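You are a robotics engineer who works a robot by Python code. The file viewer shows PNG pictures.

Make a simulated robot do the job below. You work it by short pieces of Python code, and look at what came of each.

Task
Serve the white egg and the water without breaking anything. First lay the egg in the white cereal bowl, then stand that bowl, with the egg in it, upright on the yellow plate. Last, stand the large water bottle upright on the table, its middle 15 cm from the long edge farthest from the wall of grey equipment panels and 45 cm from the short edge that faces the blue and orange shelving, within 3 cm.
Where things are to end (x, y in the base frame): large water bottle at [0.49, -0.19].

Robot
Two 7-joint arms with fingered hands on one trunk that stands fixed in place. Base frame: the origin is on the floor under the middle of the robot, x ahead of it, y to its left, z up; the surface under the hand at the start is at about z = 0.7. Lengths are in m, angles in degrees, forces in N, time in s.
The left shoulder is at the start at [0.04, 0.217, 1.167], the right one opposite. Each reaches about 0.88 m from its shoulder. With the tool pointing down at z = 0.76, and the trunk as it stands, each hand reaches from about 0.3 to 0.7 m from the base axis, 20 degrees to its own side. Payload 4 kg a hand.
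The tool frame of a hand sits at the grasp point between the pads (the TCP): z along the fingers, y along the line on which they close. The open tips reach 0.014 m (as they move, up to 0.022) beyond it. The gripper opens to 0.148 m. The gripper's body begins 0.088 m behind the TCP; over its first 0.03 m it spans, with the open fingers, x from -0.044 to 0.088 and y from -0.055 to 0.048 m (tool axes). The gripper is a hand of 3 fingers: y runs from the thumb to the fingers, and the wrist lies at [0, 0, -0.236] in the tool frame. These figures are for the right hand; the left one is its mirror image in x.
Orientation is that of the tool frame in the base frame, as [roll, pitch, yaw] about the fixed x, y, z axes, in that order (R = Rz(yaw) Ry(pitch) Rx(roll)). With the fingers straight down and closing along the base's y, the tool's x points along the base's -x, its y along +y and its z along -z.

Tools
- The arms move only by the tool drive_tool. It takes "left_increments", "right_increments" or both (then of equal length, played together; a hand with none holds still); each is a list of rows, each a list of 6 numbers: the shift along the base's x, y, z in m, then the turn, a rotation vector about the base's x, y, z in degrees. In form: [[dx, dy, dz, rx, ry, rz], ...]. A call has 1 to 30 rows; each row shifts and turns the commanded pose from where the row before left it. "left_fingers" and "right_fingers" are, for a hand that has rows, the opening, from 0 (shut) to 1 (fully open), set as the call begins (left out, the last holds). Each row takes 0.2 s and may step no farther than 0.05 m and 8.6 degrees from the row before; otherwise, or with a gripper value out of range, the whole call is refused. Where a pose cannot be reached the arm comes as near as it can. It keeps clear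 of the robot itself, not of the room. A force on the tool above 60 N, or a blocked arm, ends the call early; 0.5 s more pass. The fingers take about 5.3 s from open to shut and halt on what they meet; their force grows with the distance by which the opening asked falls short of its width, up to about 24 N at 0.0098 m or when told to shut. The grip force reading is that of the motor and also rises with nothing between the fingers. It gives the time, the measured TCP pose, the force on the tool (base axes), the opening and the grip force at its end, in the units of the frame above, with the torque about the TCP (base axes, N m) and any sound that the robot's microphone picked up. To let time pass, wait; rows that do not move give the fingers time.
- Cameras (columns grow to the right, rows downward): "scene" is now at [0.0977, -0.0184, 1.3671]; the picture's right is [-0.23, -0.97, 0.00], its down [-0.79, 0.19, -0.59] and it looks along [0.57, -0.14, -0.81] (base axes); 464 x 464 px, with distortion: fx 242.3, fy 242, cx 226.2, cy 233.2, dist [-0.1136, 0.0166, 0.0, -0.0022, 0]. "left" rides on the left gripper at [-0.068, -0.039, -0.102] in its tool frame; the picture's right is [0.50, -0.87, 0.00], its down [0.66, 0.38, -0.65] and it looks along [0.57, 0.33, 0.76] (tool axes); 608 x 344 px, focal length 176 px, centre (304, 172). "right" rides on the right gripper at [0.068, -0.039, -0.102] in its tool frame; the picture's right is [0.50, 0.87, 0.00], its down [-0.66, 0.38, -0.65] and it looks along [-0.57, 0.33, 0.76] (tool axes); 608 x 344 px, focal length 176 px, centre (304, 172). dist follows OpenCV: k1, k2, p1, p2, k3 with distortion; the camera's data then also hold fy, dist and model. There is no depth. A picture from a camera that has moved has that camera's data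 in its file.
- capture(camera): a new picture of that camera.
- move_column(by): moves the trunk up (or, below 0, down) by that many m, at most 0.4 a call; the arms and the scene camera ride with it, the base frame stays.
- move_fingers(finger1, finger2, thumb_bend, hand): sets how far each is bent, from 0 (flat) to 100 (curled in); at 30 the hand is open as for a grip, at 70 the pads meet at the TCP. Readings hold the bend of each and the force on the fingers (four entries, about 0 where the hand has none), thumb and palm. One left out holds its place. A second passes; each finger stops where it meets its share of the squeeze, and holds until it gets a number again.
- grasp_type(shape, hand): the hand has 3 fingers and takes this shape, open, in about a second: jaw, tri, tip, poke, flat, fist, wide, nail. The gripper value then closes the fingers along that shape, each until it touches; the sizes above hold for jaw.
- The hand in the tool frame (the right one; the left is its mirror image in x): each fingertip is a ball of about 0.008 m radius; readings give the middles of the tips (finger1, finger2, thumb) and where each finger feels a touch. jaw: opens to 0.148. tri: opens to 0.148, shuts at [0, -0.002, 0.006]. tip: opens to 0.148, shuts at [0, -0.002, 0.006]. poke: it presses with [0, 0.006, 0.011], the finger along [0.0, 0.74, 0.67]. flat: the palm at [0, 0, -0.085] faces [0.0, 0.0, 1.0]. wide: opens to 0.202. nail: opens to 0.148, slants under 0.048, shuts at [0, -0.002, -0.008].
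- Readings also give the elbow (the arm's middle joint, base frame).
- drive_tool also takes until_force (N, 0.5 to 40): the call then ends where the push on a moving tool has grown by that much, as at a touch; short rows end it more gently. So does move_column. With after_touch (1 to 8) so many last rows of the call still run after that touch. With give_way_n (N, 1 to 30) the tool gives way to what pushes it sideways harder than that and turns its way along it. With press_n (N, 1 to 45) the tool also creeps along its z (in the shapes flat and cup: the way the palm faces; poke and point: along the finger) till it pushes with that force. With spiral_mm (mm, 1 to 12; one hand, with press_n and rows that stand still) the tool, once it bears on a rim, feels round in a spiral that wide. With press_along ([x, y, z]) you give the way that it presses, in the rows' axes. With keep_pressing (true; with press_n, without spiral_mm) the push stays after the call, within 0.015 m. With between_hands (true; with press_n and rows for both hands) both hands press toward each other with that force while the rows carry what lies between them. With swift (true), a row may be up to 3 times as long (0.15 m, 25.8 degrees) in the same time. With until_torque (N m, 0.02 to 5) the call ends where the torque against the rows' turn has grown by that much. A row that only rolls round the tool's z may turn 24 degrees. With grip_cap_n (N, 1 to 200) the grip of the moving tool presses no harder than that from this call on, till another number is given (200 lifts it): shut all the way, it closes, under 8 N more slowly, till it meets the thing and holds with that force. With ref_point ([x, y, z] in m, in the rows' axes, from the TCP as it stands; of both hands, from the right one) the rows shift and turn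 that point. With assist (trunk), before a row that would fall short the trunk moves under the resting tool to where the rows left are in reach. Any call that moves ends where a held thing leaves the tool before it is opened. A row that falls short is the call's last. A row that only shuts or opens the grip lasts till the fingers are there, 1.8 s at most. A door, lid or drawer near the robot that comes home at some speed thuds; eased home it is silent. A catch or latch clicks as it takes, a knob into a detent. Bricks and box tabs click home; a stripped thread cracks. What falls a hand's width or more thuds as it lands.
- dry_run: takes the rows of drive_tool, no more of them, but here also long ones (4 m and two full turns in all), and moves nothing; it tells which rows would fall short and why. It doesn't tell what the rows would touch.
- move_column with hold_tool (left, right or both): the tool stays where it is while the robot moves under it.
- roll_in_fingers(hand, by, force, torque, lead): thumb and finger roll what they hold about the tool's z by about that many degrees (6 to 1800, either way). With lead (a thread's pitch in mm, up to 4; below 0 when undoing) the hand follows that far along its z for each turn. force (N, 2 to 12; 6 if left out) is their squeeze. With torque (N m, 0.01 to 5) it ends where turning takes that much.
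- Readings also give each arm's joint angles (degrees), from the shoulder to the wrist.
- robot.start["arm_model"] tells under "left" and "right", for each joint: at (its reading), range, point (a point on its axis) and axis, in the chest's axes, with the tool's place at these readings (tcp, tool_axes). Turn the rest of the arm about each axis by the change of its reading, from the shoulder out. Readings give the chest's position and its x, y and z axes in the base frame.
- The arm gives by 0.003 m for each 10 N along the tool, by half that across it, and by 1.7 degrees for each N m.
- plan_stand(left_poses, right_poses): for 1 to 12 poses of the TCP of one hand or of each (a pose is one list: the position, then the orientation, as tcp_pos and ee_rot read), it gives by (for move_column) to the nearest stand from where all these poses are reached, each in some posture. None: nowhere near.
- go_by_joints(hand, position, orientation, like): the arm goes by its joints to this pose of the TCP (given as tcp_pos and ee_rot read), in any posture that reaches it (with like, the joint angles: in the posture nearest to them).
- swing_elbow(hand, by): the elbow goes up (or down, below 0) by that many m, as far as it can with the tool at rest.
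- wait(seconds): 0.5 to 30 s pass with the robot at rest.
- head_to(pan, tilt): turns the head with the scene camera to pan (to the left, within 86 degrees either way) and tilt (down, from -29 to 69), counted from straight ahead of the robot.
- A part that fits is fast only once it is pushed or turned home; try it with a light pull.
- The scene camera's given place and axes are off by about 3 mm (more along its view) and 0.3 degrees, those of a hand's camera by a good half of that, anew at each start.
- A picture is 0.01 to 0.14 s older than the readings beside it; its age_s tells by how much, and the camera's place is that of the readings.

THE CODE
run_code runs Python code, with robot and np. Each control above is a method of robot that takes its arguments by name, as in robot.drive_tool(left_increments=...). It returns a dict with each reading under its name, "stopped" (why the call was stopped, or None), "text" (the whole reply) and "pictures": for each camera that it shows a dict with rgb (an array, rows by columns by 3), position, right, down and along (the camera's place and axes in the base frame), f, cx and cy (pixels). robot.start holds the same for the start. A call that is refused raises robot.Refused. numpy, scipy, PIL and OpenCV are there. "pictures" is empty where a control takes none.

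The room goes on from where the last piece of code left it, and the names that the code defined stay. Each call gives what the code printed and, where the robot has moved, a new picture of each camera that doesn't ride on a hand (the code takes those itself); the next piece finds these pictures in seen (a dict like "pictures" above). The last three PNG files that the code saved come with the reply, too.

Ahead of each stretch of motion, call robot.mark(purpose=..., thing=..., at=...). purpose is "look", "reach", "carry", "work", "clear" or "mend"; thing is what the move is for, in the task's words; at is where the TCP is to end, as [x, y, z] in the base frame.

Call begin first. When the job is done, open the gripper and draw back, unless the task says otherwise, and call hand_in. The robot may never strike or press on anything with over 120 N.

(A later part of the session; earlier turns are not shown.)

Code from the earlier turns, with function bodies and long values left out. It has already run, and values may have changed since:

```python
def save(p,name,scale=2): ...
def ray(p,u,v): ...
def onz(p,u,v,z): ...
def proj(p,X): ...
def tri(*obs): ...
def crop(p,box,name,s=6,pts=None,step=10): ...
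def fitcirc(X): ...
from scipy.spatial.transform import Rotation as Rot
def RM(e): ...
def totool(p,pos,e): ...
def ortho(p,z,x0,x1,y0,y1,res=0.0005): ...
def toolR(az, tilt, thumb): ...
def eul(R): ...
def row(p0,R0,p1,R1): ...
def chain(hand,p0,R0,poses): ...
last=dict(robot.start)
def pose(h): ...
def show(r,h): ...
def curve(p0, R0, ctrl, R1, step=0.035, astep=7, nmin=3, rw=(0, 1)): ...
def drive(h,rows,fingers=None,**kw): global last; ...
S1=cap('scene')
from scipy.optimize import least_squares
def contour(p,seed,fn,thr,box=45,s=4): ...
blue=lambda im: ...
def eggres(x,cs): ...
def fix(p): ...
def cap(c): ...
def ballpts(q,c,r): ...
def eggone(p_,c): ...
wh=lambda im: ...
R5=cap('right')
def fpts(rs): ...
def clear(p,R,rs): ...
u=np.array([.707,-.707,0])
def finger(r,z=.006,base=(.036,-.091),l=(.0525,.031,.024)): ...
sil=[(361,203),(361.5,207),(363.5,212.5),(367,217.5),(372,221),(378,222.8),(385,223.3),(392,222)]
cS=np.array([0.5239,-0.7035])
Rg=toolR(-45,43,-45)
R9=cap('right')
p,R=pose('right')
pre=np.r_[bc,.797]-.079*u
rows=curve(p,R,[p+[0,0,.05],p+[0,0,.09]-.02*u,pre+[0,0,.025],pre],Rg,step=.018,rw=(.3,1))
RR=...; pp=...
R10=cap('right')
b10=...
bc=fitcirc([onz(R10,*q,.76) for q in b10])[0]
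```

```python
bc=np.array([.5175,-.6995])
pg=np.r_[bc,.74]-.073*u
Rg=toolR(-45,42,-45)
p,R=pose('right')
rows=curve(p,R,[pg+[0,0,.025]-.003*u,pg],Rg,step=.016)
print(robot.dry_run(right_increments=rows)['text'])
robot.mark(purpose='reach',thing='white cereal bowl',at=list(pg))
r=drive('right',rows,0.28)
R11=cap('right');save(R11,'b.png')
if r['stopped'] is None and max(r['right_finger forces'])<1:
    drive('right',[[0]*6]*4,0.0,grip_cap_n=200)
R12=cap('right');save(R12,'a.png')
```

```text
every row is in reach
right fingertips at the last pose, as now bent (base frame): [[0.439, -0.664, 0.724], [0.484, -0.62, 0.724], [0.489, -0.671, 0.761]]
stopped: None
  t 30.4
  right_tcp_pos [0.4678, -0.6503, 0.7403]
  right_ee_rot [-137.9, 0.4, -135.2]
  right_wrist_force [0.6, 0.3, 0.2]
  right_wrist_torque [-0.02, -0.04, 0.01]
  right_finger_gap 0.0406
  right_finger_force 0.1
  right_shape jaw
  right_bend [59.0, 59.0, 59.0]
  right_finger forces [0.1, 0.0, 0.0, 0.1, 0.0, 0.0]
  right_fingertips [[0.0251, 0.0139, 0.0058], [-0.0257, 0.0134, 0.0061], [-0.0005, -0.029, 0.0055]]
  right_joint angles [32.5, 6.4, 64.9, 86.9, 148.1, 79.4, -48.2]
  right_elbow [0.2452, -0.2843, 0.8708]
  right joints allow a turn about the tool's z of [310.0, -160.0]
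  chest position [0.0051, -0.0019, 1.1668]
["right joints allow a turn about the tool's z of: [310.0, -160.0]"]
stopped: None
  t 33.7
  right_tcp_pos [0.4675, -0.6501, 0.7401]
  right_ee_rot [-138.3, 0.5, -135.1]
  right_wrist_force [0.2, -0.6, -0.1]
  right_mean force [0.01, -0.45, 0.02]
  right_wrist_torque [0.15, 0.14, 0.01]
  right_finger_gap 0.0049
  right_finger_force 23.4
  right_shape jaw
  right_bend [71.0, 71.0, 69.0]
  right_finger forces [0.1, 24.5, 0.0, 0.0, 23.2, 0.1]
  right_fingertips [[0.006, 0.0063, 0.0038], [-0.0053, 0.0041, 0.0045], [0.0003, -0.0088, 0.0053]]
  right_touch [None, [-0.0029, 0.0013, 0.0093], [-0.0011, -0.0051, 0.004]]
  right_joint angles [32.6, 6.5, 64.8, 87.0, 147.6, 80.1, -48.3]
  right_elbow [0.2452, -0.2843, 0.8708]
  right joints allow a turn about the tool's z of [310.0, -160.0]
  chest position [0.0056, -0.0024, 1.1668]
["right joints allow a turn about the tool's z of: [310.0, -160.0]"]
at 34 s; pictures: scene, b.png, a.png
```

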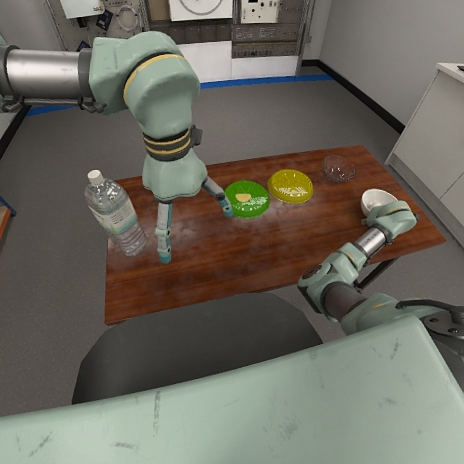

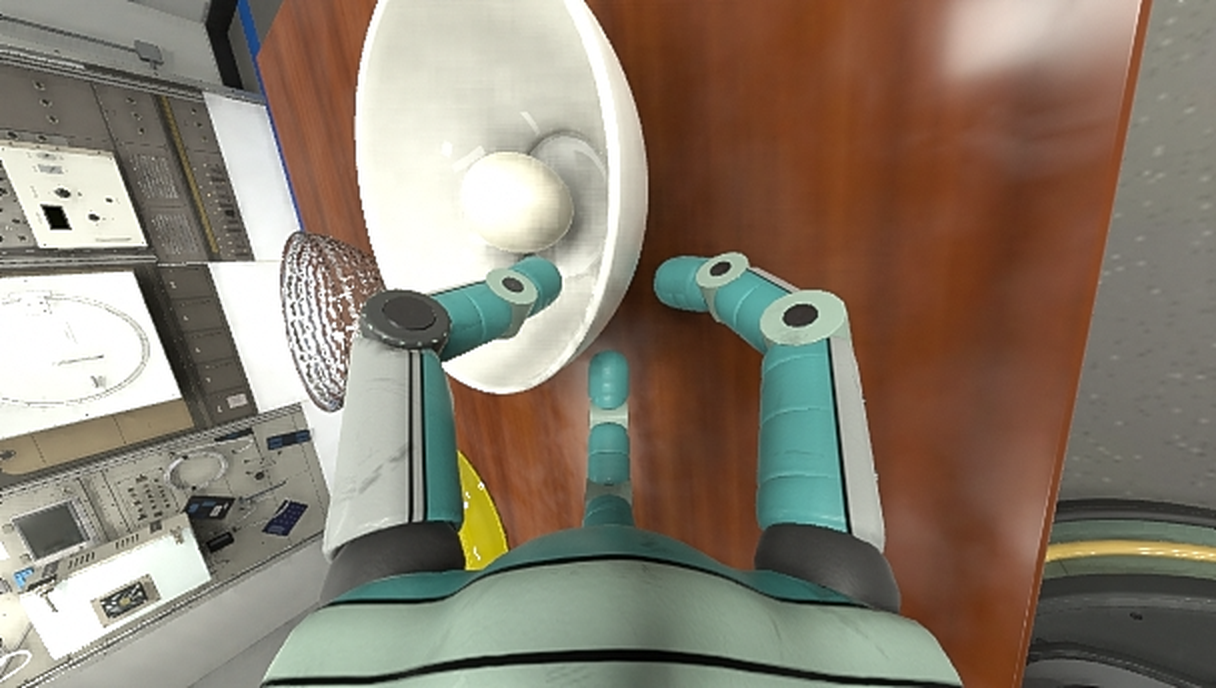

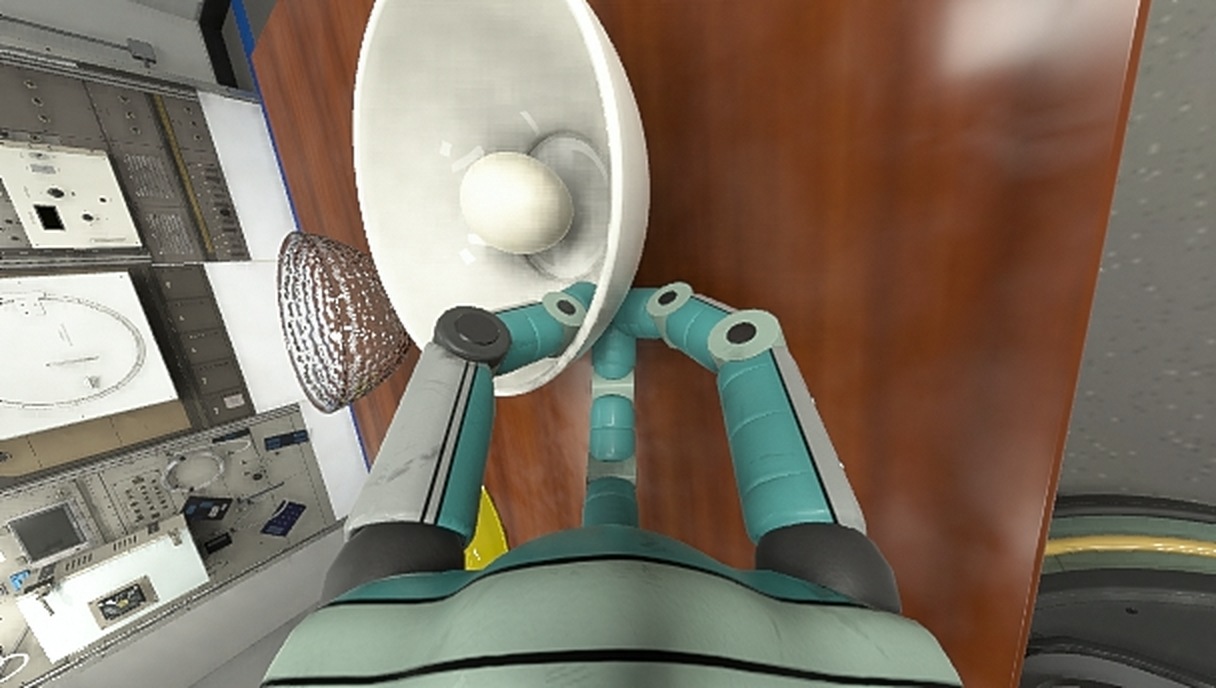

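```python
pG,RG=pose('right')
robot.mark(purpose='carry',thing='white cereal bowl',at=[0.655,-0.41,0.768])
drive('right',[[0,0,.002,0,0,0],[0,0,.003,0,0,0],[0,0,.004,0,0,0],[0,0,.005,0,0,0]])
R13=cap('right');save(R13,'a.png')
```

```text
stopped: None
  t 35.2
  right_tcp_pos [0.4666, -0.6498, 0.7558]
  right_ee_rot [-138.3, 0.6, -135.1]
  right_wrist_force [0.0, -0.2, -3.2]
  right_wrist_torque [0.27, 0.12, -0.01]
  right_finger_gap 0.0049
  right_finger_force 24.2
  right_shape jaw
  right_bend [73.0, 71.0, 69.0]
  right_finger forces [0.8, 0.0, 0.0, 0.1, 25.1, 0.1]
  right_fingertips [[0.0001, 0.0078, 0.0019], [-0.0076, 0.0033, 0.0048], [0.0003, -0.0088, 0.0053]]
  right_touch [[0.0195, 0.0089, -0.0078], None, [-0.0033, -0.0056, 0.0032]]
  right_joint angles [33.0, 6.9, 63.8, 89.0, 146.1, 83.4, -49.0]
  right_elbow [0.2472, -0.2852, 0.8714]
  right joints allow a turn about the tool's z of [310.0, -160.0]
  chest position [0.0056, -0.0013, 1.1649]
["right joints allow a turn about the tool's z of: [310.0, -160.0]"]
at 35 s; pictures: scene, a.png
```

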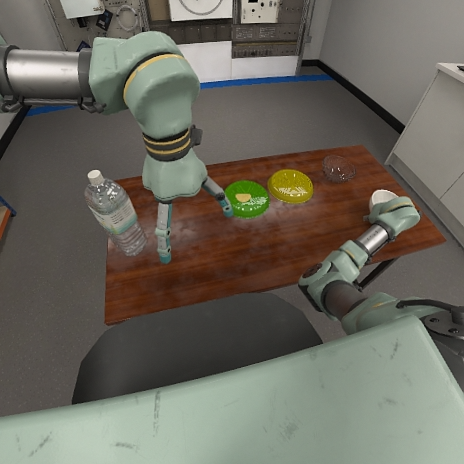

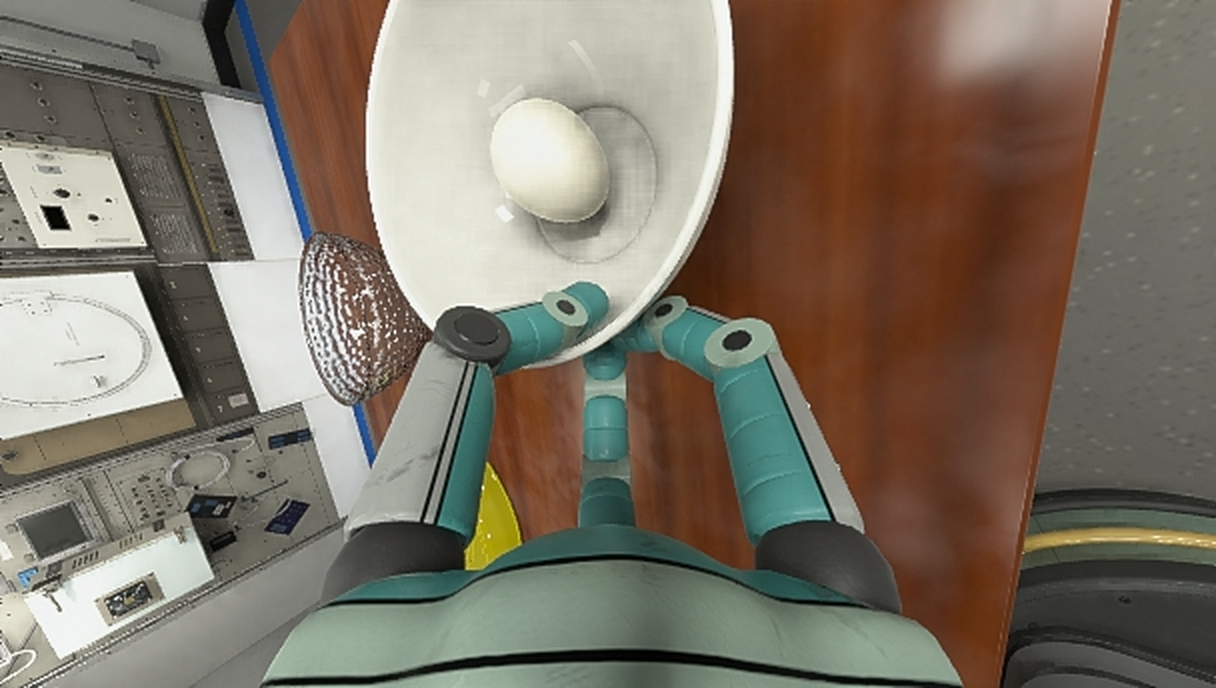

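```python
R14=cap('right')
print(np.abs(R14['rgb'].astype(int)-R13['rgb']).mean())
crop(R14,(170,0,385,200),'a.png',5)
def fitbowl(p_,rim,flo,c0):
    def res(x):
        c=x[:3];n=np.array([x[3],x[4],1.]);n/=np.linalg.norm(n);out=[]
        for pts,cc,rad in ((rim,c,.0766),(flo,c-.055*n,.035)):
            for u_,v_ in pts:
                o,d=ray(p_,u_,v_);X=o+d*((cc-o)@n)/(d@n);out.append(np.linalg.norm(X-cc)-rad)
        return np.array(out)
    f=least_squares(res,list(c0)+[0,0],x_scale=[.01,.01,.01,.1,.1]);n=np.r_[f.x[3:],1];n/=np.linalg.norm(n)
    print('rim centre',f.x[:3].round(4),'normal',n.round(3),'tilt',np.degrees(np.arccos(n[2])).round(1),'rms',np.sqrt(np.mean(f.fun**2)).round(4));return f.x[:3],n
rim=np.array([(391,2),(372,70),(366,140),(375,220),(400,290),(425,325),(540,366),(590,349),(625,327),(680,262),(712,190),(729,100),(727,20)])/2-.25
flo=np.array([(610,106),(643,130),(656,180),(645,228),(615,256),(585,263),(553,252)])/2-.25
cB,nB=fitbowl(R14,rim,flo,[.49,-.72,.77])
fitbowl(R10,b10,np.array([(308,76.5),(321,85),(327.5,105),(322,127),(306,135),(295,132)]),[.52,-.70,.76])
p,R=pose('right');print(cB-p,np.degrees(np.arctan2(*(cB-p)[[1,0]])))
```

```text
7.470452111383109
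rim centre [ 0.4941 -0.7135  0.7736] normal [-0.114 -0.118  0.986] tilt 9.4 rms 0.0009
rim centre [ 0.5185 -0.6979  0.7598] normal [-0.001  0.024  1.   ] tilt 1.4 rms 0.0009
[ 0.02753615 -0.06367917  0.01781542] -66.61537942114988
at 35 s; pictures: a.png
```

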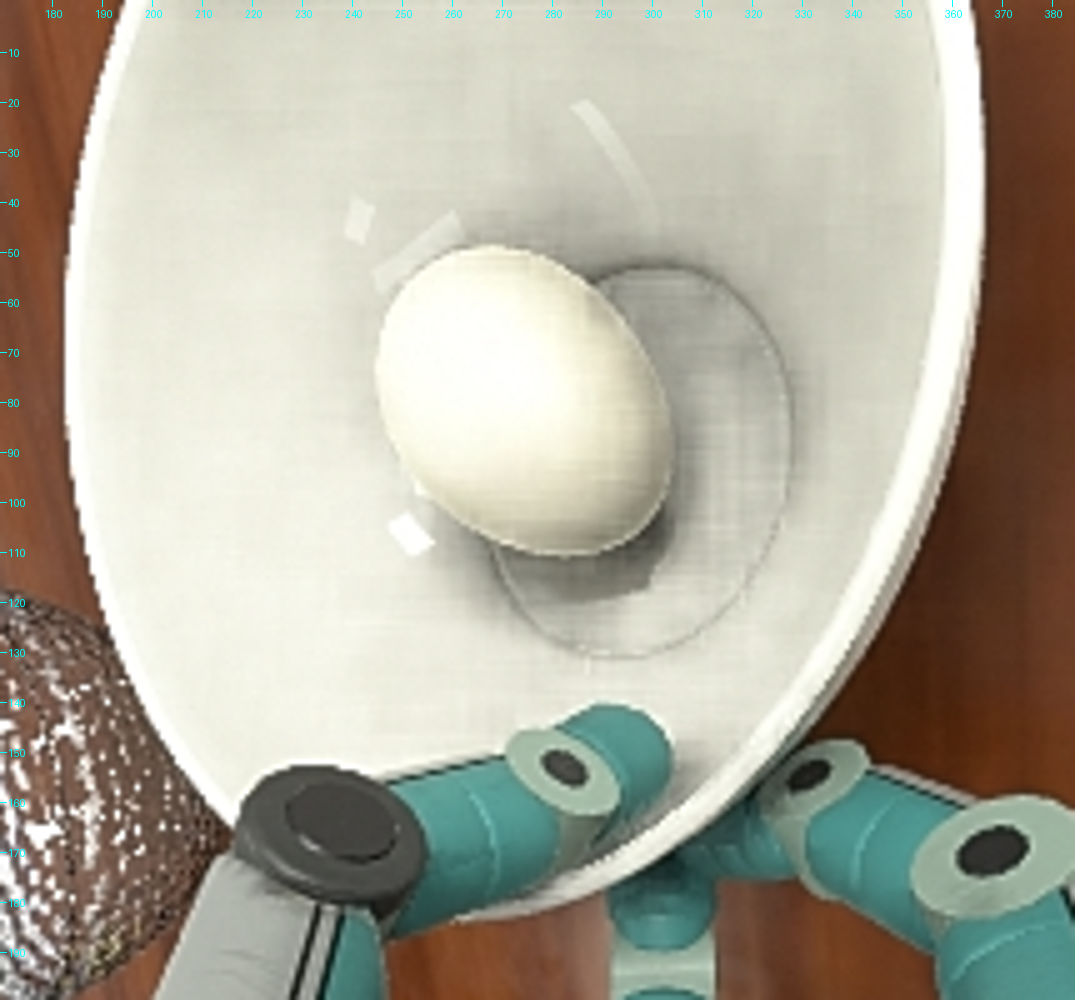

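```python
pc=onz(R5,327.5,79,.725);print('plate',pc)
gl=[(322.5,161),(326,156),(333,154.5),(342,157),(349,161),(354,166),(355.5,172),(350,176)]
for z in [.75,.76,.77]: print('glass',fitcirc([onz(S1,*q,z) for q in gl]))
p,R=pose('right')
cT=R.T@(cB-p); nT=R.T@nB
def level(n):
    a=np.cross(n,[0,0,1.]);return Rot.from_rotvec(a/np.linalg.norm(a)*np.arccos(n[2])).as_matrix()
Rz=lambda a:Rot.from_euler('z',a,degrees=True).as_matrix()
Rm=Rz(12)@level(nB)@R
cm=np.array([.54,-.575,.79]); pm=cm-Rm@cT
Rf=Rz(28)@level(nB)@R; pf=np.r_[pc[:2],.80]-Rf@cT
rows=curve(p,R,[p+[0,.02,.018],pm],Rm,step=.017,astep=3)
print(len(rows),pm,pf,robot.dry_run(right_increments=rows+[row(pm,Rm,pf,Rf),[0,0,-.02,0,0,0]])['text'])
robot.mark(purpose='carry',thing='white cereal bowl',at=list(pf-[0,0,.012]))
drive('right',rows)
R15=cap('right');save(R15,'b.png');crop(R15,(170,0,385,200),'a.png',5,np.vstack([rim,flo]))
```

```text
plate [ 0.72522041 -0.43990457  0.725     ]
glass (array([ 0.7618, -0.6549]), np.float64(0.0705), 0.0027)
glass (array([ 0.751 , -0.6446]), np.float64(0.0694), 0.0027)
glass (array([ 0.7402, -0.6343]), np.float64(0.0682), 0.0027)
11 [ 0.49807863 -0.52121847  0.76807261] [ 0.6700988  -0.39976154  0.77807261] every row is in reach
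right fingertips at the last pose, as now bent (base frame): [[0.667, -0.399, 0.75], [0.674, -0.392, 0.751], [0.682, -0.402, 0.759]]
stopped: None
  t 39.0
  right_tcp_pos [0.4994, -0.5199, 0.7668]
  right_ee_rot [-138.1, -8.9, -123.0]
  right_wrist_force [-1.1, -0.6, -3.8]
  right_wrist_torque [0.23, 0.17, 0.01]
  right_finger_gap 0.0049
  right_finger_force 23.8
  right_shape jaw
  right_bend [73.0, 71.0, 69.0]
  right_finger forces [0.5, 0.1, 0.0, 0.1, 24.8, 0.1]
  right_fingertips [[-0.0002, 0.0071, 0.0026], [-0.0076, 0.0033, 0.0048], [0.0003, -0.0088, 0.0053]]
  right_touch [[0.0194, 0.0091, -0.0086], None, [-0.0023, -0.006, 0.0034]]
  right_joint angles [28.5, -7.7, 51.5, 103.6, 137.3, 86.0, -53.8]
  right_elbow [0.2314, -0.1907, 0.8554]
  right joints allow a turn about the tool's z of [120.0, -200.0]
  chest position [0.005, -0.0018, 1.1659]
["right joints allow a turn about the tool's z of: [120.0, -200.0]"]
at 39 s; pictures: scene, b.png, a.png
```

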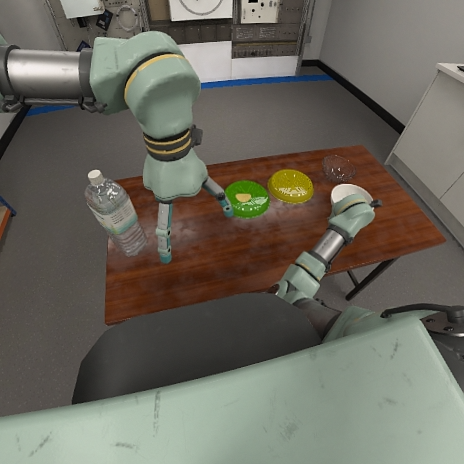

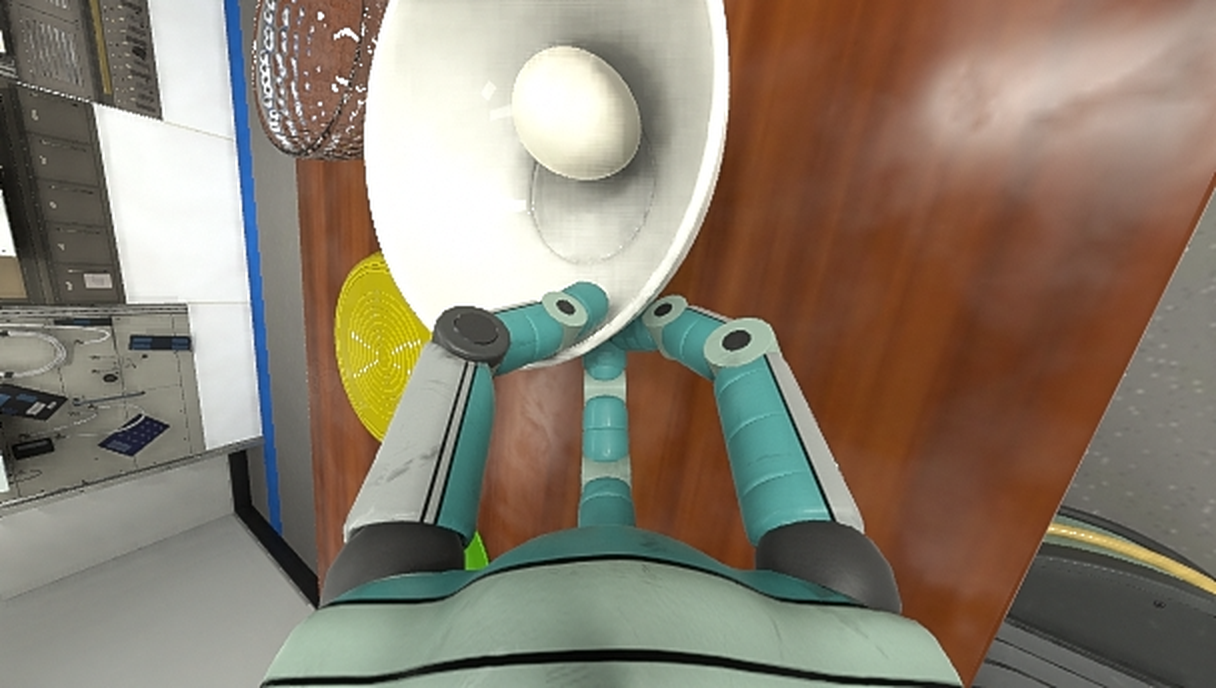

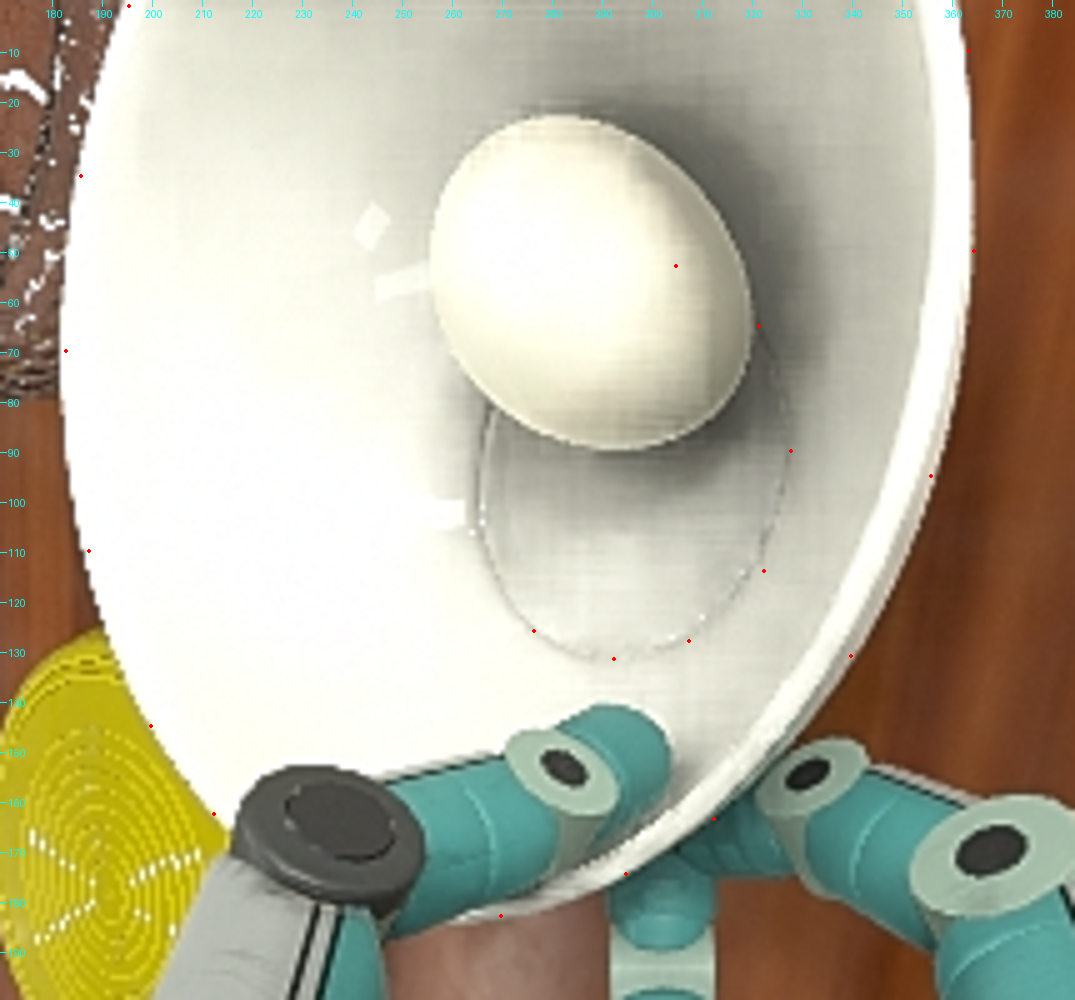

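```python
S15=cap('scene')
def enh(p_):
    q_=dict(p_);g=p_['rgb'].astype(float);q_['rgb']=np.clip((g/255)**3*255,0,255).astype(np.uint8);return q_
crop(enh(R15),(170,0,385,200),'a.png',5)
crop(enh(R11),(165,0,380,200),'b.png',5)
crop(S15,(315,170,385,230),'c.png',14)
```

```text
at 39 s; pictures: a.png, b.png, c.png
```

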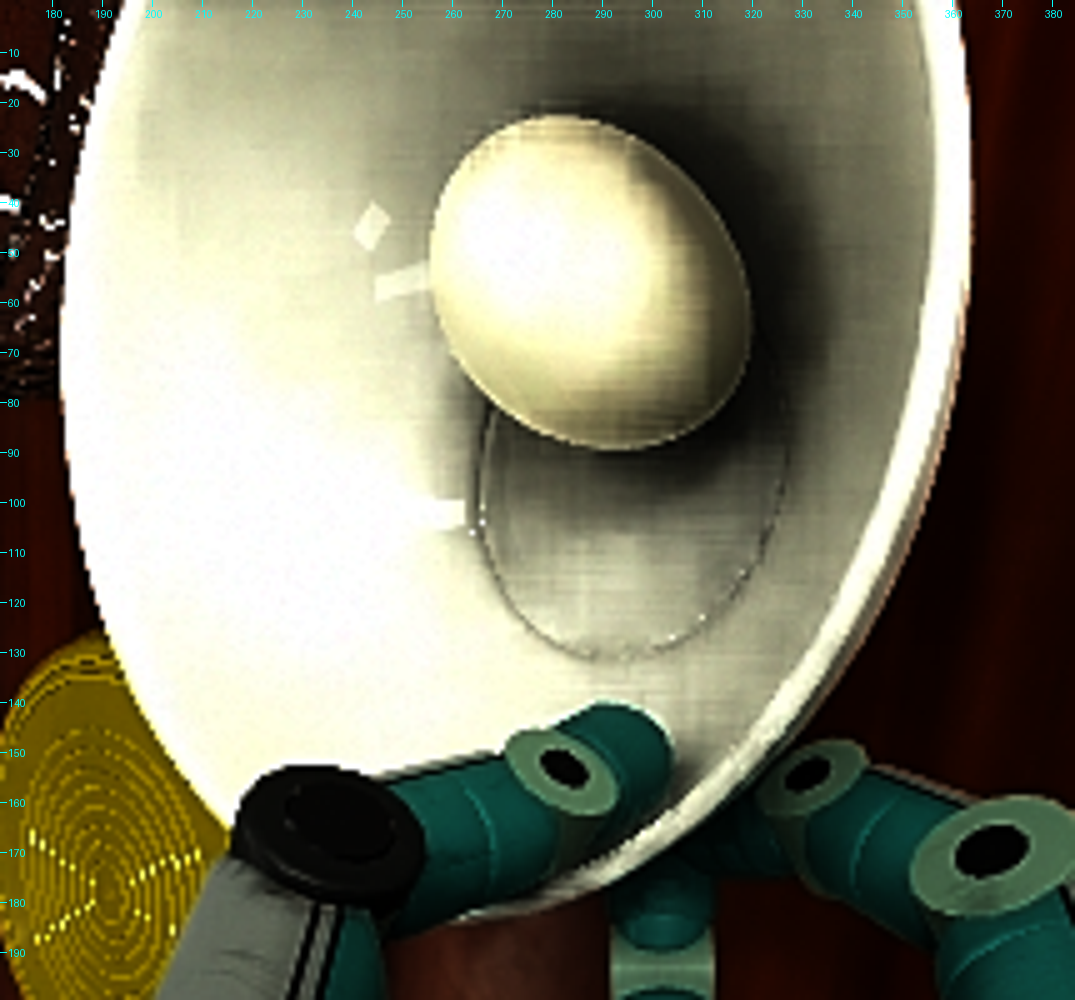

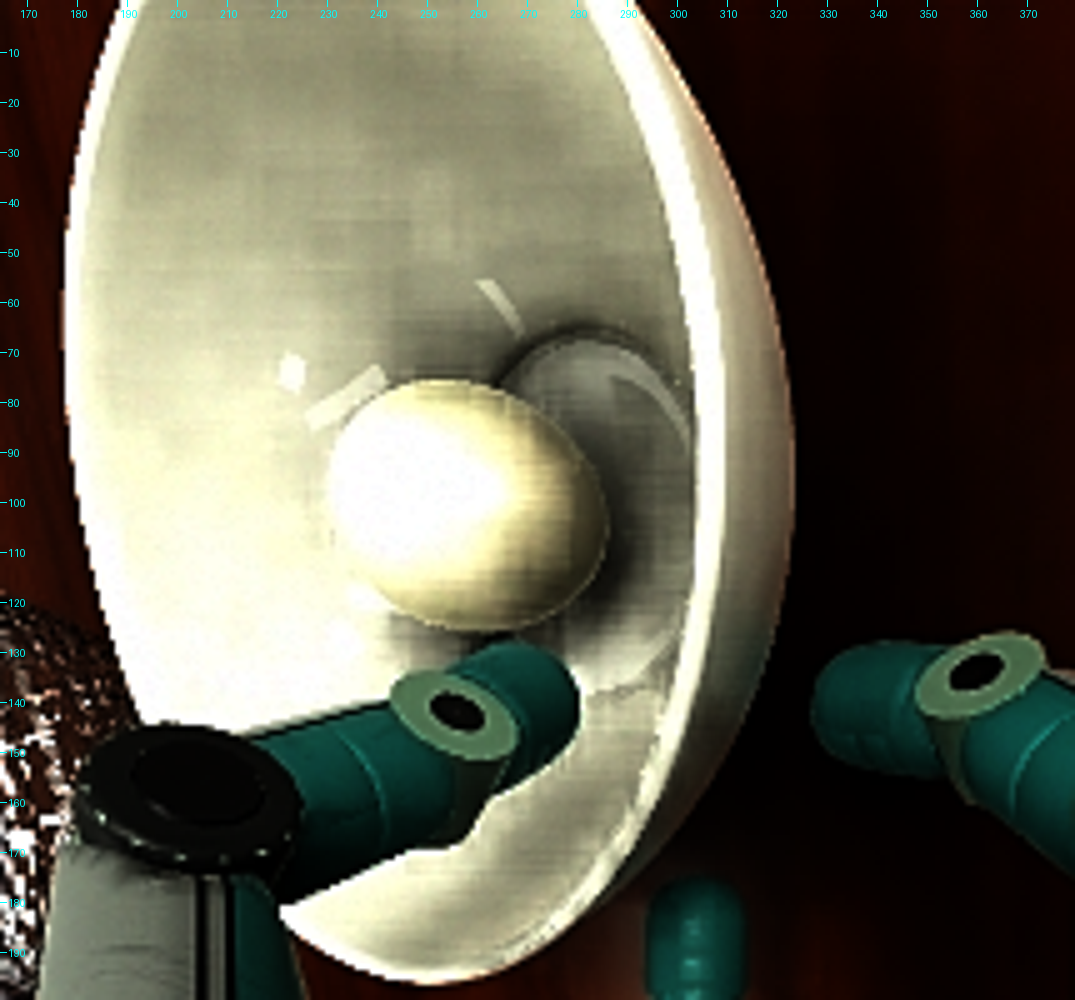

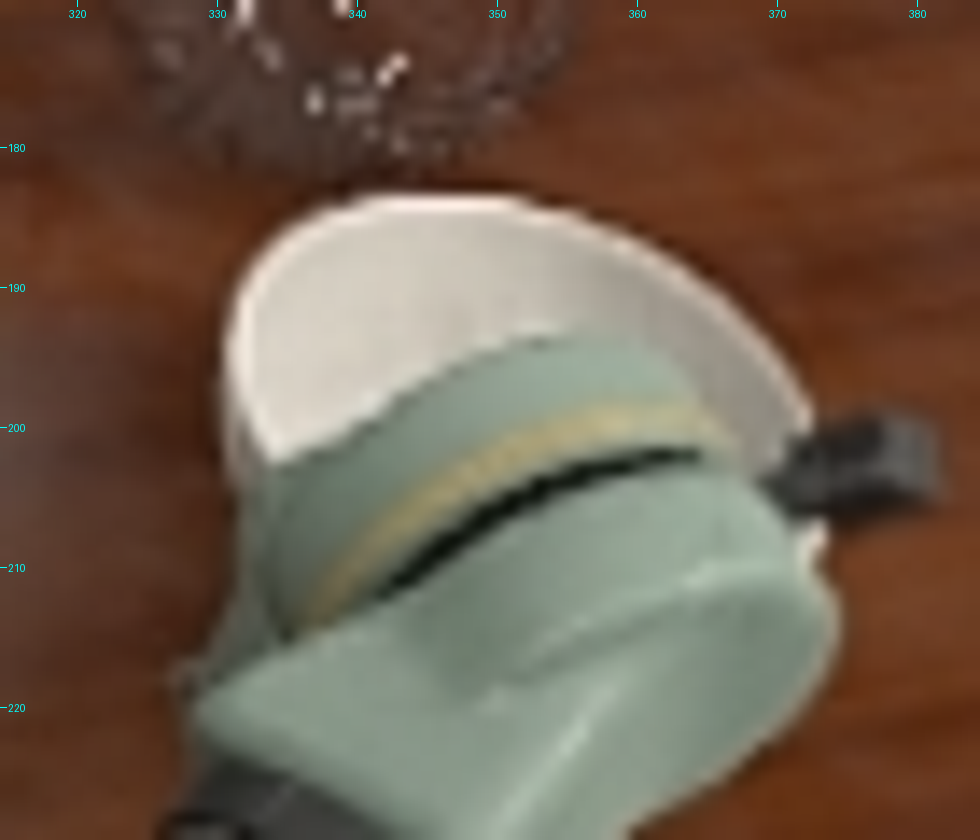

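```python
def px(pts,x0,s=5): return np.array(pts,float)/s-.5+[x0,0]
far15=px([(123,2),(90,100),(68,220),(60,340),(66,470),(92,600),(140,720),(200,800),(228,828)],170)
in15=px([(921,2),(934,100),(933,220),(918,350),(884,500),(840,610),(790,690),(730,765),(660,828)],170)
fl15=px([(490,410),(479,490),(490,575),(535,632),(612,658),(690,632),(755,560),(787,460)],170)
far11=px([(113,2),(82,120),(66,250),(64,380),(78,510),(105,630),(138,720),(300,925),(370,972),(430,985)],165)
in11=px([(592,2),(638,100),(672,220),(692,350),(696,500),(685,630),(660,730),(625,825)],165)
fl11=px([(510,370),(545,340),(590,330),(640,345),(678,382),(660,665),(620,692)],165)
def fit2(p_,far,inn,fl,c0):
    th=np.linspace(0,2*np.pi,3000)
    def res(x):
        c=x[:3];n=np.array([x[3],x[4],1.]);n/=np.linalg.norm(n);out=[]
        a=np.cross([0,1,0],n);a/=np.linalg.norm(a);b=np.cross(n,a)
        for pts,cc,rad,off in ((far,c,.0742,.0023),(inn,c,.0742,-.0023),(fl,c-.055*n,.035,0)):
            for u_,v_ in pts:
                o,d=ray(p_,u_,v_);X=o+d*((cc-o)@n)/(d@n);r_=X-cc;e=np.linalg.norm(r_);r_/=e
                m=np.cross(np.cross(n,r_),d);m/=np.linalg.norm(m)
                out.append((e-rad)*abs(m@r_)-off)
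        return np.array(out)*1000
    f=least_squares(res,list(c0)+[0,0],x_scale=[.01,.01,.01,.1,.1]);n=np.r_[f.x[3:],1];n/=np.linalg.norm(n)
    print('rim centre',f.x[:3].round(4),'normal',n.round(3),'tilt',np.degrees(np.arccos(n[2])).round(1),'rms mm',np.sqrt(np.mean(f.fun**2)).round(2));return f.x[:3],n
fit2(R11,far11,in11,fl11,[.518,-.7,.76])
cB,nB=fit2(R15,far15,in15,fl15,[.54,-.575,.79])
print('plate',tri((R15,191.5,177),(R5,327.5,79)),onz(R15,191.5,177,.725))
```

```text
rim centre [ 0.5194 -0.6985  0.76  ] normal [-0.013 -0.001  1.   ] tilt 0.8 rms mm 0.74
rim centre [ 0.5404 -0.5724  0.7889] normal [0.003 0.018 1.   ] tilt 1.0 rms mm 0.55
plate (array([ 0.7261, -0.4412,  0.7231]), [0.0016, 0.0016]) [ 0.72286608 -0.44406183  0.725     ]
at 39 s; pictures: none, as the robot has not moved
```

```python
pc=np.array([.725,-.441])
p,R=pose('right')
cT=R.T@(cB-p)
Rf=Rz(16)@level(nB)@R; pf=np.r_[pc,.80]-Rf@cT
rows=curve(p,R,[p+[.03,.03,.035],pf+[-.02,-.015,.025],pf],Rf,step=.02,astep=3)
print(len(rows),pf,robot.dry_run(right_increments=rows+[[0,0,-.02,0,0,0]])['text'])
robot.mark(purpose='carry',thing='white cereal bowl',at=list(pf-[0,0,.011]))
drive('right',rows)
R16=cap('right');S16=cap('scene');save(R16,'b.png');crop(S16,(240,140,340,230),'a.png',9)
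p,R=pose('right');print(p+R@cT)
```

```text
14 [ 0.67103874 -0.40140314  0.77876148] every row is in reach
right fingertips at the last pose, as now bent (base frame): [[0.667, -0.402, 0.753], [0.673, -0.395, 0.753], [0.681, -0.405, 0.761]]
stopped: None
  t 43.5
  right_tcp_pos [0.6716, -0.4043, 0.7783]
  right_ee_rot [-138.3, -8.2, -107.1]
  right_wrist_force [0.5, 0.2, -2.8]
  right_wrist_torque [0.19, 0.19, 0.03]
  right_finger_gap 0.0048
  right_finger_force 24.1
  right_shape jaw
  right_bend [73.0, 71.0, 69.0]
  right_finger forces [0.4, 0.0, 0.0, 0.0, 25.5, 0.0]
  right_fingertips [[0.0014, 0.0076, 0.0019], [-0.0084, 0.0023, 0.0039], [0.0003, -0.0088, 0.0053]]
  right_touch [[0.0188, 0.0078, -0.0076], None, [-0.0035, -0.0051, 0.0027]]
  right_joint angles [42.4, -10.3, 42.8, 77.8, 134.6, 73.7, -47.1]
  right_elbow [0.3009, -0.1695, 0.9115]
  right joints allow a turn about the tool's z of [90.0, -170.0]
  chest position [0.0067, -0.0004, 1.1647]
["right joints allow a turn about the tool's z of: [90.0, -170.0]"]
[ 0.72541554 -0.44390494  0.79989025]
at 43 s; pictures: scene, b.png, a.png
```

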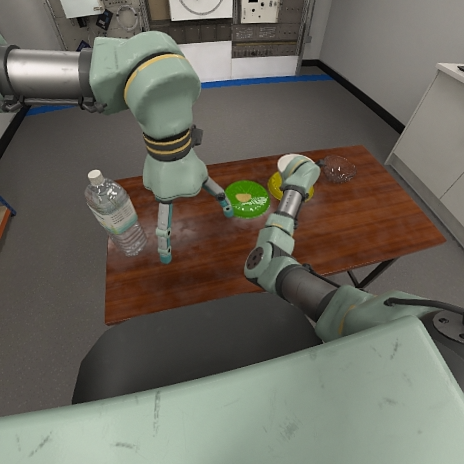

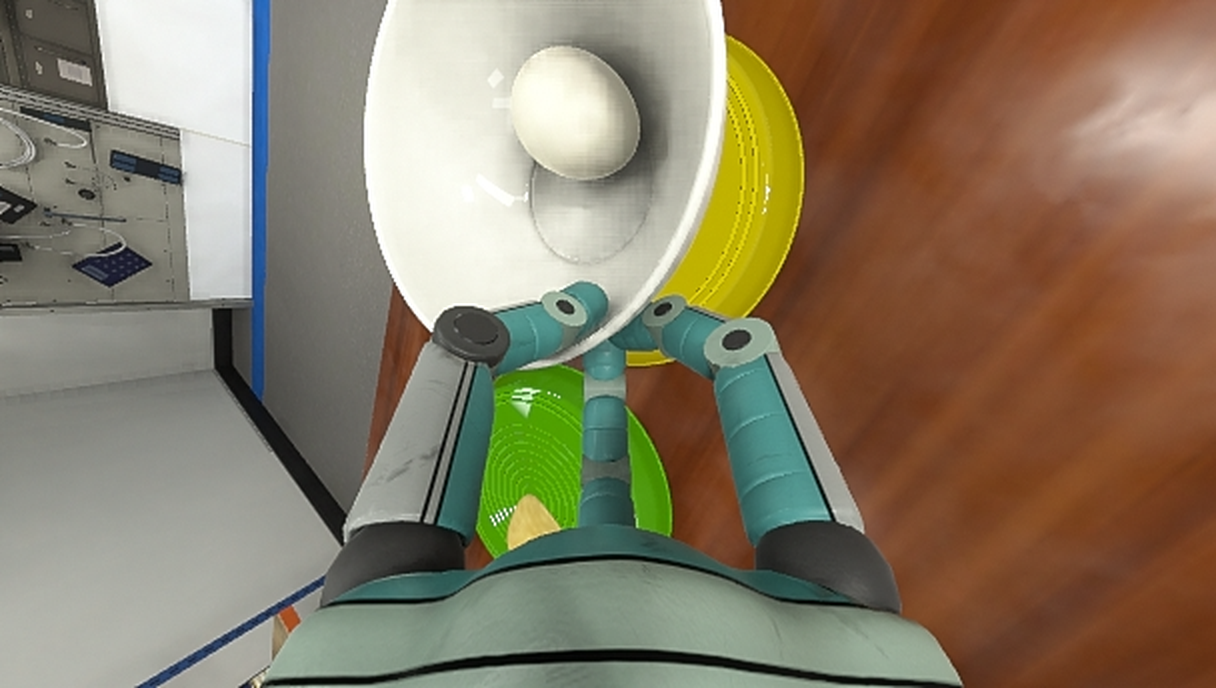

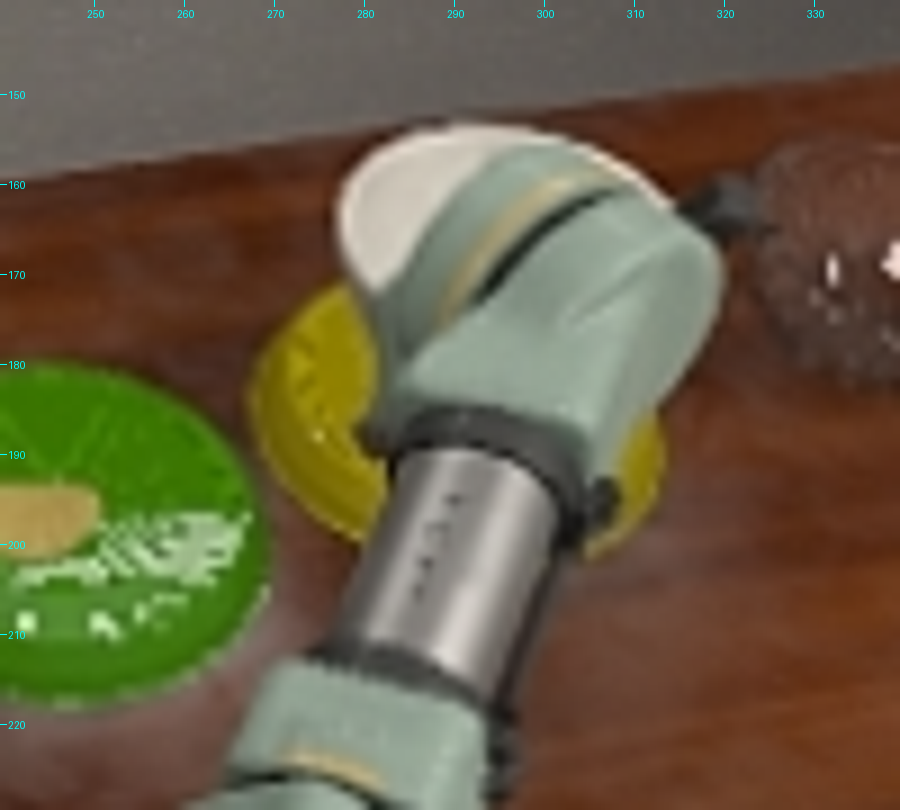

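```python
e16=np.array([(730,35),(770,70),(797,125),(804,175),(795,230),(770,285),(745,315),(650,365)])/2-.25
print(fitcirc([onz(R16,*q,.699) for q in e16]))
robot.mark(purpose='carry',thing='white cereal bowl',at=list(pf-[0,0,.011]))
drive('right',[[0,0.0002,-.002,0,0,0]]*10,until_force=3)
R17=cap('right');save(R17,'a.png')
p,R=pose('right');print(p+R@cT)
```

```text
(array([ 0.7298, -0.4384]), np.float64(0.0919), 0.0002)
stopped: stopped in row 10 (right hand): the force on the tool changed by as much as was asked; the commanded pose now lies on the row's line, as far along as the tool got
  t 46.0
  right_tcp_pos [0.6706, -0.4002, 0.7645]
  right_ee_rot [-138.2, -8.4, -107.2]
  right_wrist_force [-0.6, -0.5, -0.5]
  right_wrist_torque [0.11, 0.11, -0.01]
  right_finger_gap 0.005
  right_finger_force 24.2
  right_shape jaw
  right_bend [73.0, 71.0, 69.0]
  right_finger forces [0.3, 0.0, 0.1, 0.0, 25.2, 0.0]
  right_fingertips [[0.0008, 0.0061, 0.0005], [-0.0084, 0.0023, 0.0039], [0.0003, -0.0088, 0.0053]]
  right_touch [[0.0189, 0.0072, -0.0084], None, [-0.0015, -0.0068, 0.0043]]
  right_joint angles [41.4, -10.5, 42.9, 76.4, 135.7, 70.8, -45.5]
  right_elbow [0.2968, -0.1682, 0.9075]
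  right joints allow a turn about the tool's z of [100.0, -170.0]
  chest position [0.0063, -0.0002, 1.1647]
["right joints allow a turn about the tool's z of: [100.0, -170.0]", "stopped in row 10 (right hand): the force on the tool changed by as much as was asked; the commanded pose now lies on the row's line, as far along as the tool got"]
[ 0.72434294 -0.43980189  0.7862759 ]
at 46 s; pictures: scene, a.png
```

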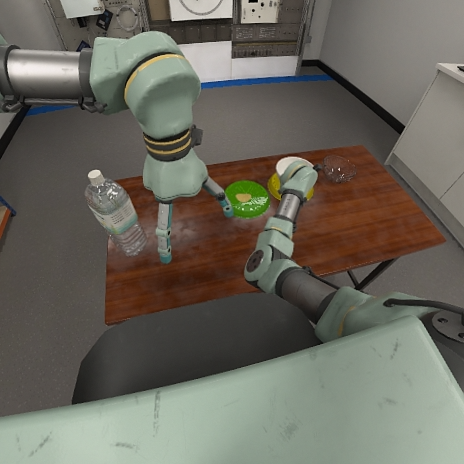

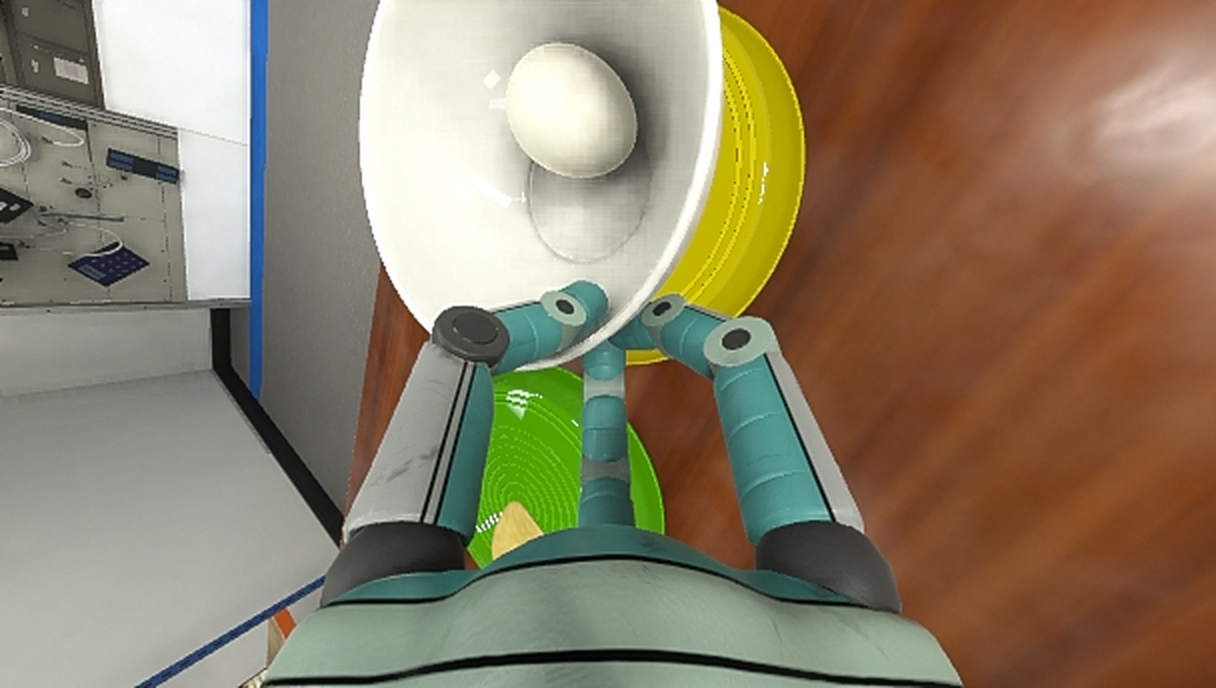

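```python
p,R=pose('right');cB=p+R@cT;bc=cB[:2];dz=np.array([0,0,cB[2]-.76])
for r_ in [.009,.015,.02,.03,.04]: print(r_,clear(p-dz,R,[r_]*3))
ub=(cB-p)*[1,1,0];ub/=np.linalg.norm(ub)
for h in [.01,.02,.03,.04,.05]: print(h,clear(p-dz+[0,0,h]-ub*h*.3,R,[.034]*3))
print([(p+F@R.T)[:,2].min().round(3) for F in fpts([.034]*3)])
park=np.array([.47,-.60,.88]);Rp=toolR(-42,40,-42)
rows=curve(p,R,[p+[0,0,.06]-.015*ub,p+[0,0,.125]-.04*ub,park],Rp,step=.032,rw=(.2,1))
pp,RR=p.copy(),R.copy()
for r_ in rows:
    pp=pp+r_[:3];RR=Rot.from_rotvec(np.radians(r_[3:])).as_matrix()@RR;print(pp.round(3),np.min(clear(pp-dz,RR,[.034]*3)))
print(robot.dry_run(right_increments=rows)['text'])
```

```text
0.009 [[-0.0027, -0.0121], [0.0074, -0.009], [-0.0018, -0.0018]]
0.015 [[-0.0006, -0.012], [0.0116, -0.0041], [0.0022, 0.0021]]
0.02 [[0.0013, -0.0107], [0.0151, 0.0001], [0.0057, 0.0054]]
0.03 [[0.0055, -0.0064], [0.0221, 0.0088], [0.0127, 0.0121]]
0.04 [[0.0097, -0.0011], [0.0286, 0.0177], [0.019, 0.0184]]
0.01 [[0.0077, -0.0056], [0.025, 0.011], [0.0206, 0.0166]]
0.02 [[0.0094, -0.0061], [0.0258, 0.0104], [0.0281, 0.0186]]
0.03 [[0.0151, -0.0055], [0.0281, 0.0109], [0.0366, 0.0228]]
0.04 [[0.0229, -0.001], [0.0327, 0.0119], [0.0457, 0.0292]]
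0.05 [[0.0319, 0.0082], [0.0391, 0.016], [0.0553, 0.037]]
[np.float64(0.753), np.float64(0.745), np.float64(0.782)]
[ 0.669 -0.399  0.772] -0.0057
[ 0.665 -0.397  0.79 ] -0.0061
[ 0.654 -0.397  0.818] 0.0127
[ 0.638 -0.406  0.84 ] 0.0347
[ 0.618 -0.422  0.856] 0.0518
[ 0.599 -0.442  0.866] 0.0672
[ 0.579 -0.464  0.872] 0.0827
[ 0.56  -0.486  0.877] 0.0994
[ 0.541 -0.509  0.879] 0.1179
[ 0.522 -0.532  0.88 ] 0.1381
[ 0.504 -0.555  0.881] 0.1596
[ 0.486 -0.579  0.881] 0.1824
[ 0.475 -0.594  0.88 ] 0.1972
[ 0.47 -0.6   0.88] 0.2034
every row is in reach
right fingertips at the last pose, as now bent (base frame): [[0.467, -0.599, 0.875], [0.477, -0.595, 0.875], [0.478, -0.608, 0.881]]
at 46 s; pictures: scene
```

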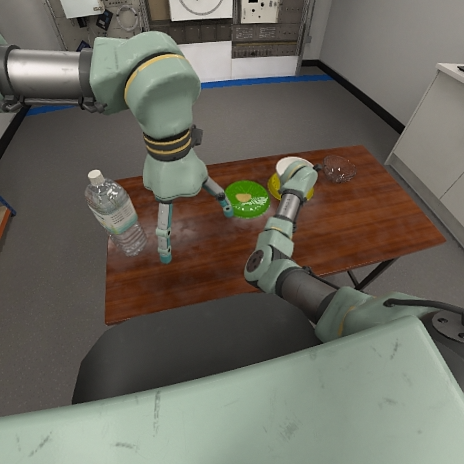

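```python
robot.mark(purpose='clear',thing='white cereal bowl',at=list(park))
drive('right',[[0]*6],0.09)
back=-ub*.011+np.array([0,.002,.002])
drive('right',[list(back/7)+[0,0,0]]*7,0.36)
R18=cap('right');save(R18,'a.png')
```

```text
stopped: None
  t 47.0
  right_tcp_pos [0.6708, -0.4004, 0.7647]
  right_ee_rot [-138.3, -8.2, -107.1]
  right_wrist_force [-0.5, -0.3, -0.3]
  right_mean force [-0.36, -0.21, -0.71]
  right_wrist_torque [0.0, 0.0, 0.0]
  right_finger_gap 0.0111
  right_finger_force 0.1
  right_shape jaw
  right_bend [72.0, 69.0, 67.0]
  right_finger forces [0.0, 0.0, 0.0, 0.0, 0.2, 0.0]
  right_fingertips [[0.0037, 0.0079, 0.0018], [-0.0112, 0.0034, 0.0047], [-0.0002, -0.0143, 0.0058]]
  right_joint angles [41.5, -10.4, 43.0, 76.3, 135.6, 70.9, -45.5]
  right_elbow [0.2954, -0.1713, 0.9092]
  right joints allow a turn about the tool's z of [100.0, -170.0]
  chest position [0.0055, -0.0007, 1.1658]
["right joints allow a turn about the tool's z of: [100.0, -170.0]"]
stopped: None
  t 49.0
  right_tcp_pos [0.662, -0.3924, 0.7664]
  right_ee_rot [-138.2, -8.2, -107.1]
  right_wrist_force [-0.1, -0.4, 0.7]
  right_wrist_torque [0.02, -0.02, 0.08]
  right_finger_gap 0.0531
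  right_finger_force 0.0
  right_shape jaw
  right_bend [56.0, 56.0, 56.0]
  right_finger forces [0.0, 0.0, 0.0, 0.1, 0.0, 0.0]
  right_fingertips [[0.0295, 0.0178, 0.0057], [-0.0296, 0.0174, 0.006], [-0.0002, -0.0348, 0.0063]]
  right_joint angles [40.1, -12.0, 42.5, 79.8, 135.1, 72.6, -46.6]
  right_elbow [0.2906, -0.1614, 0.9023]
  right joints allow a turn about the tool's z of [50.0, -180.0]
  chest position [0.0054, -0.0006, 1.1658]
["right joints allow a turn about the tool's z of: [50.0, -180.0]"]
at 49 s; pictures: scene, a.png
```

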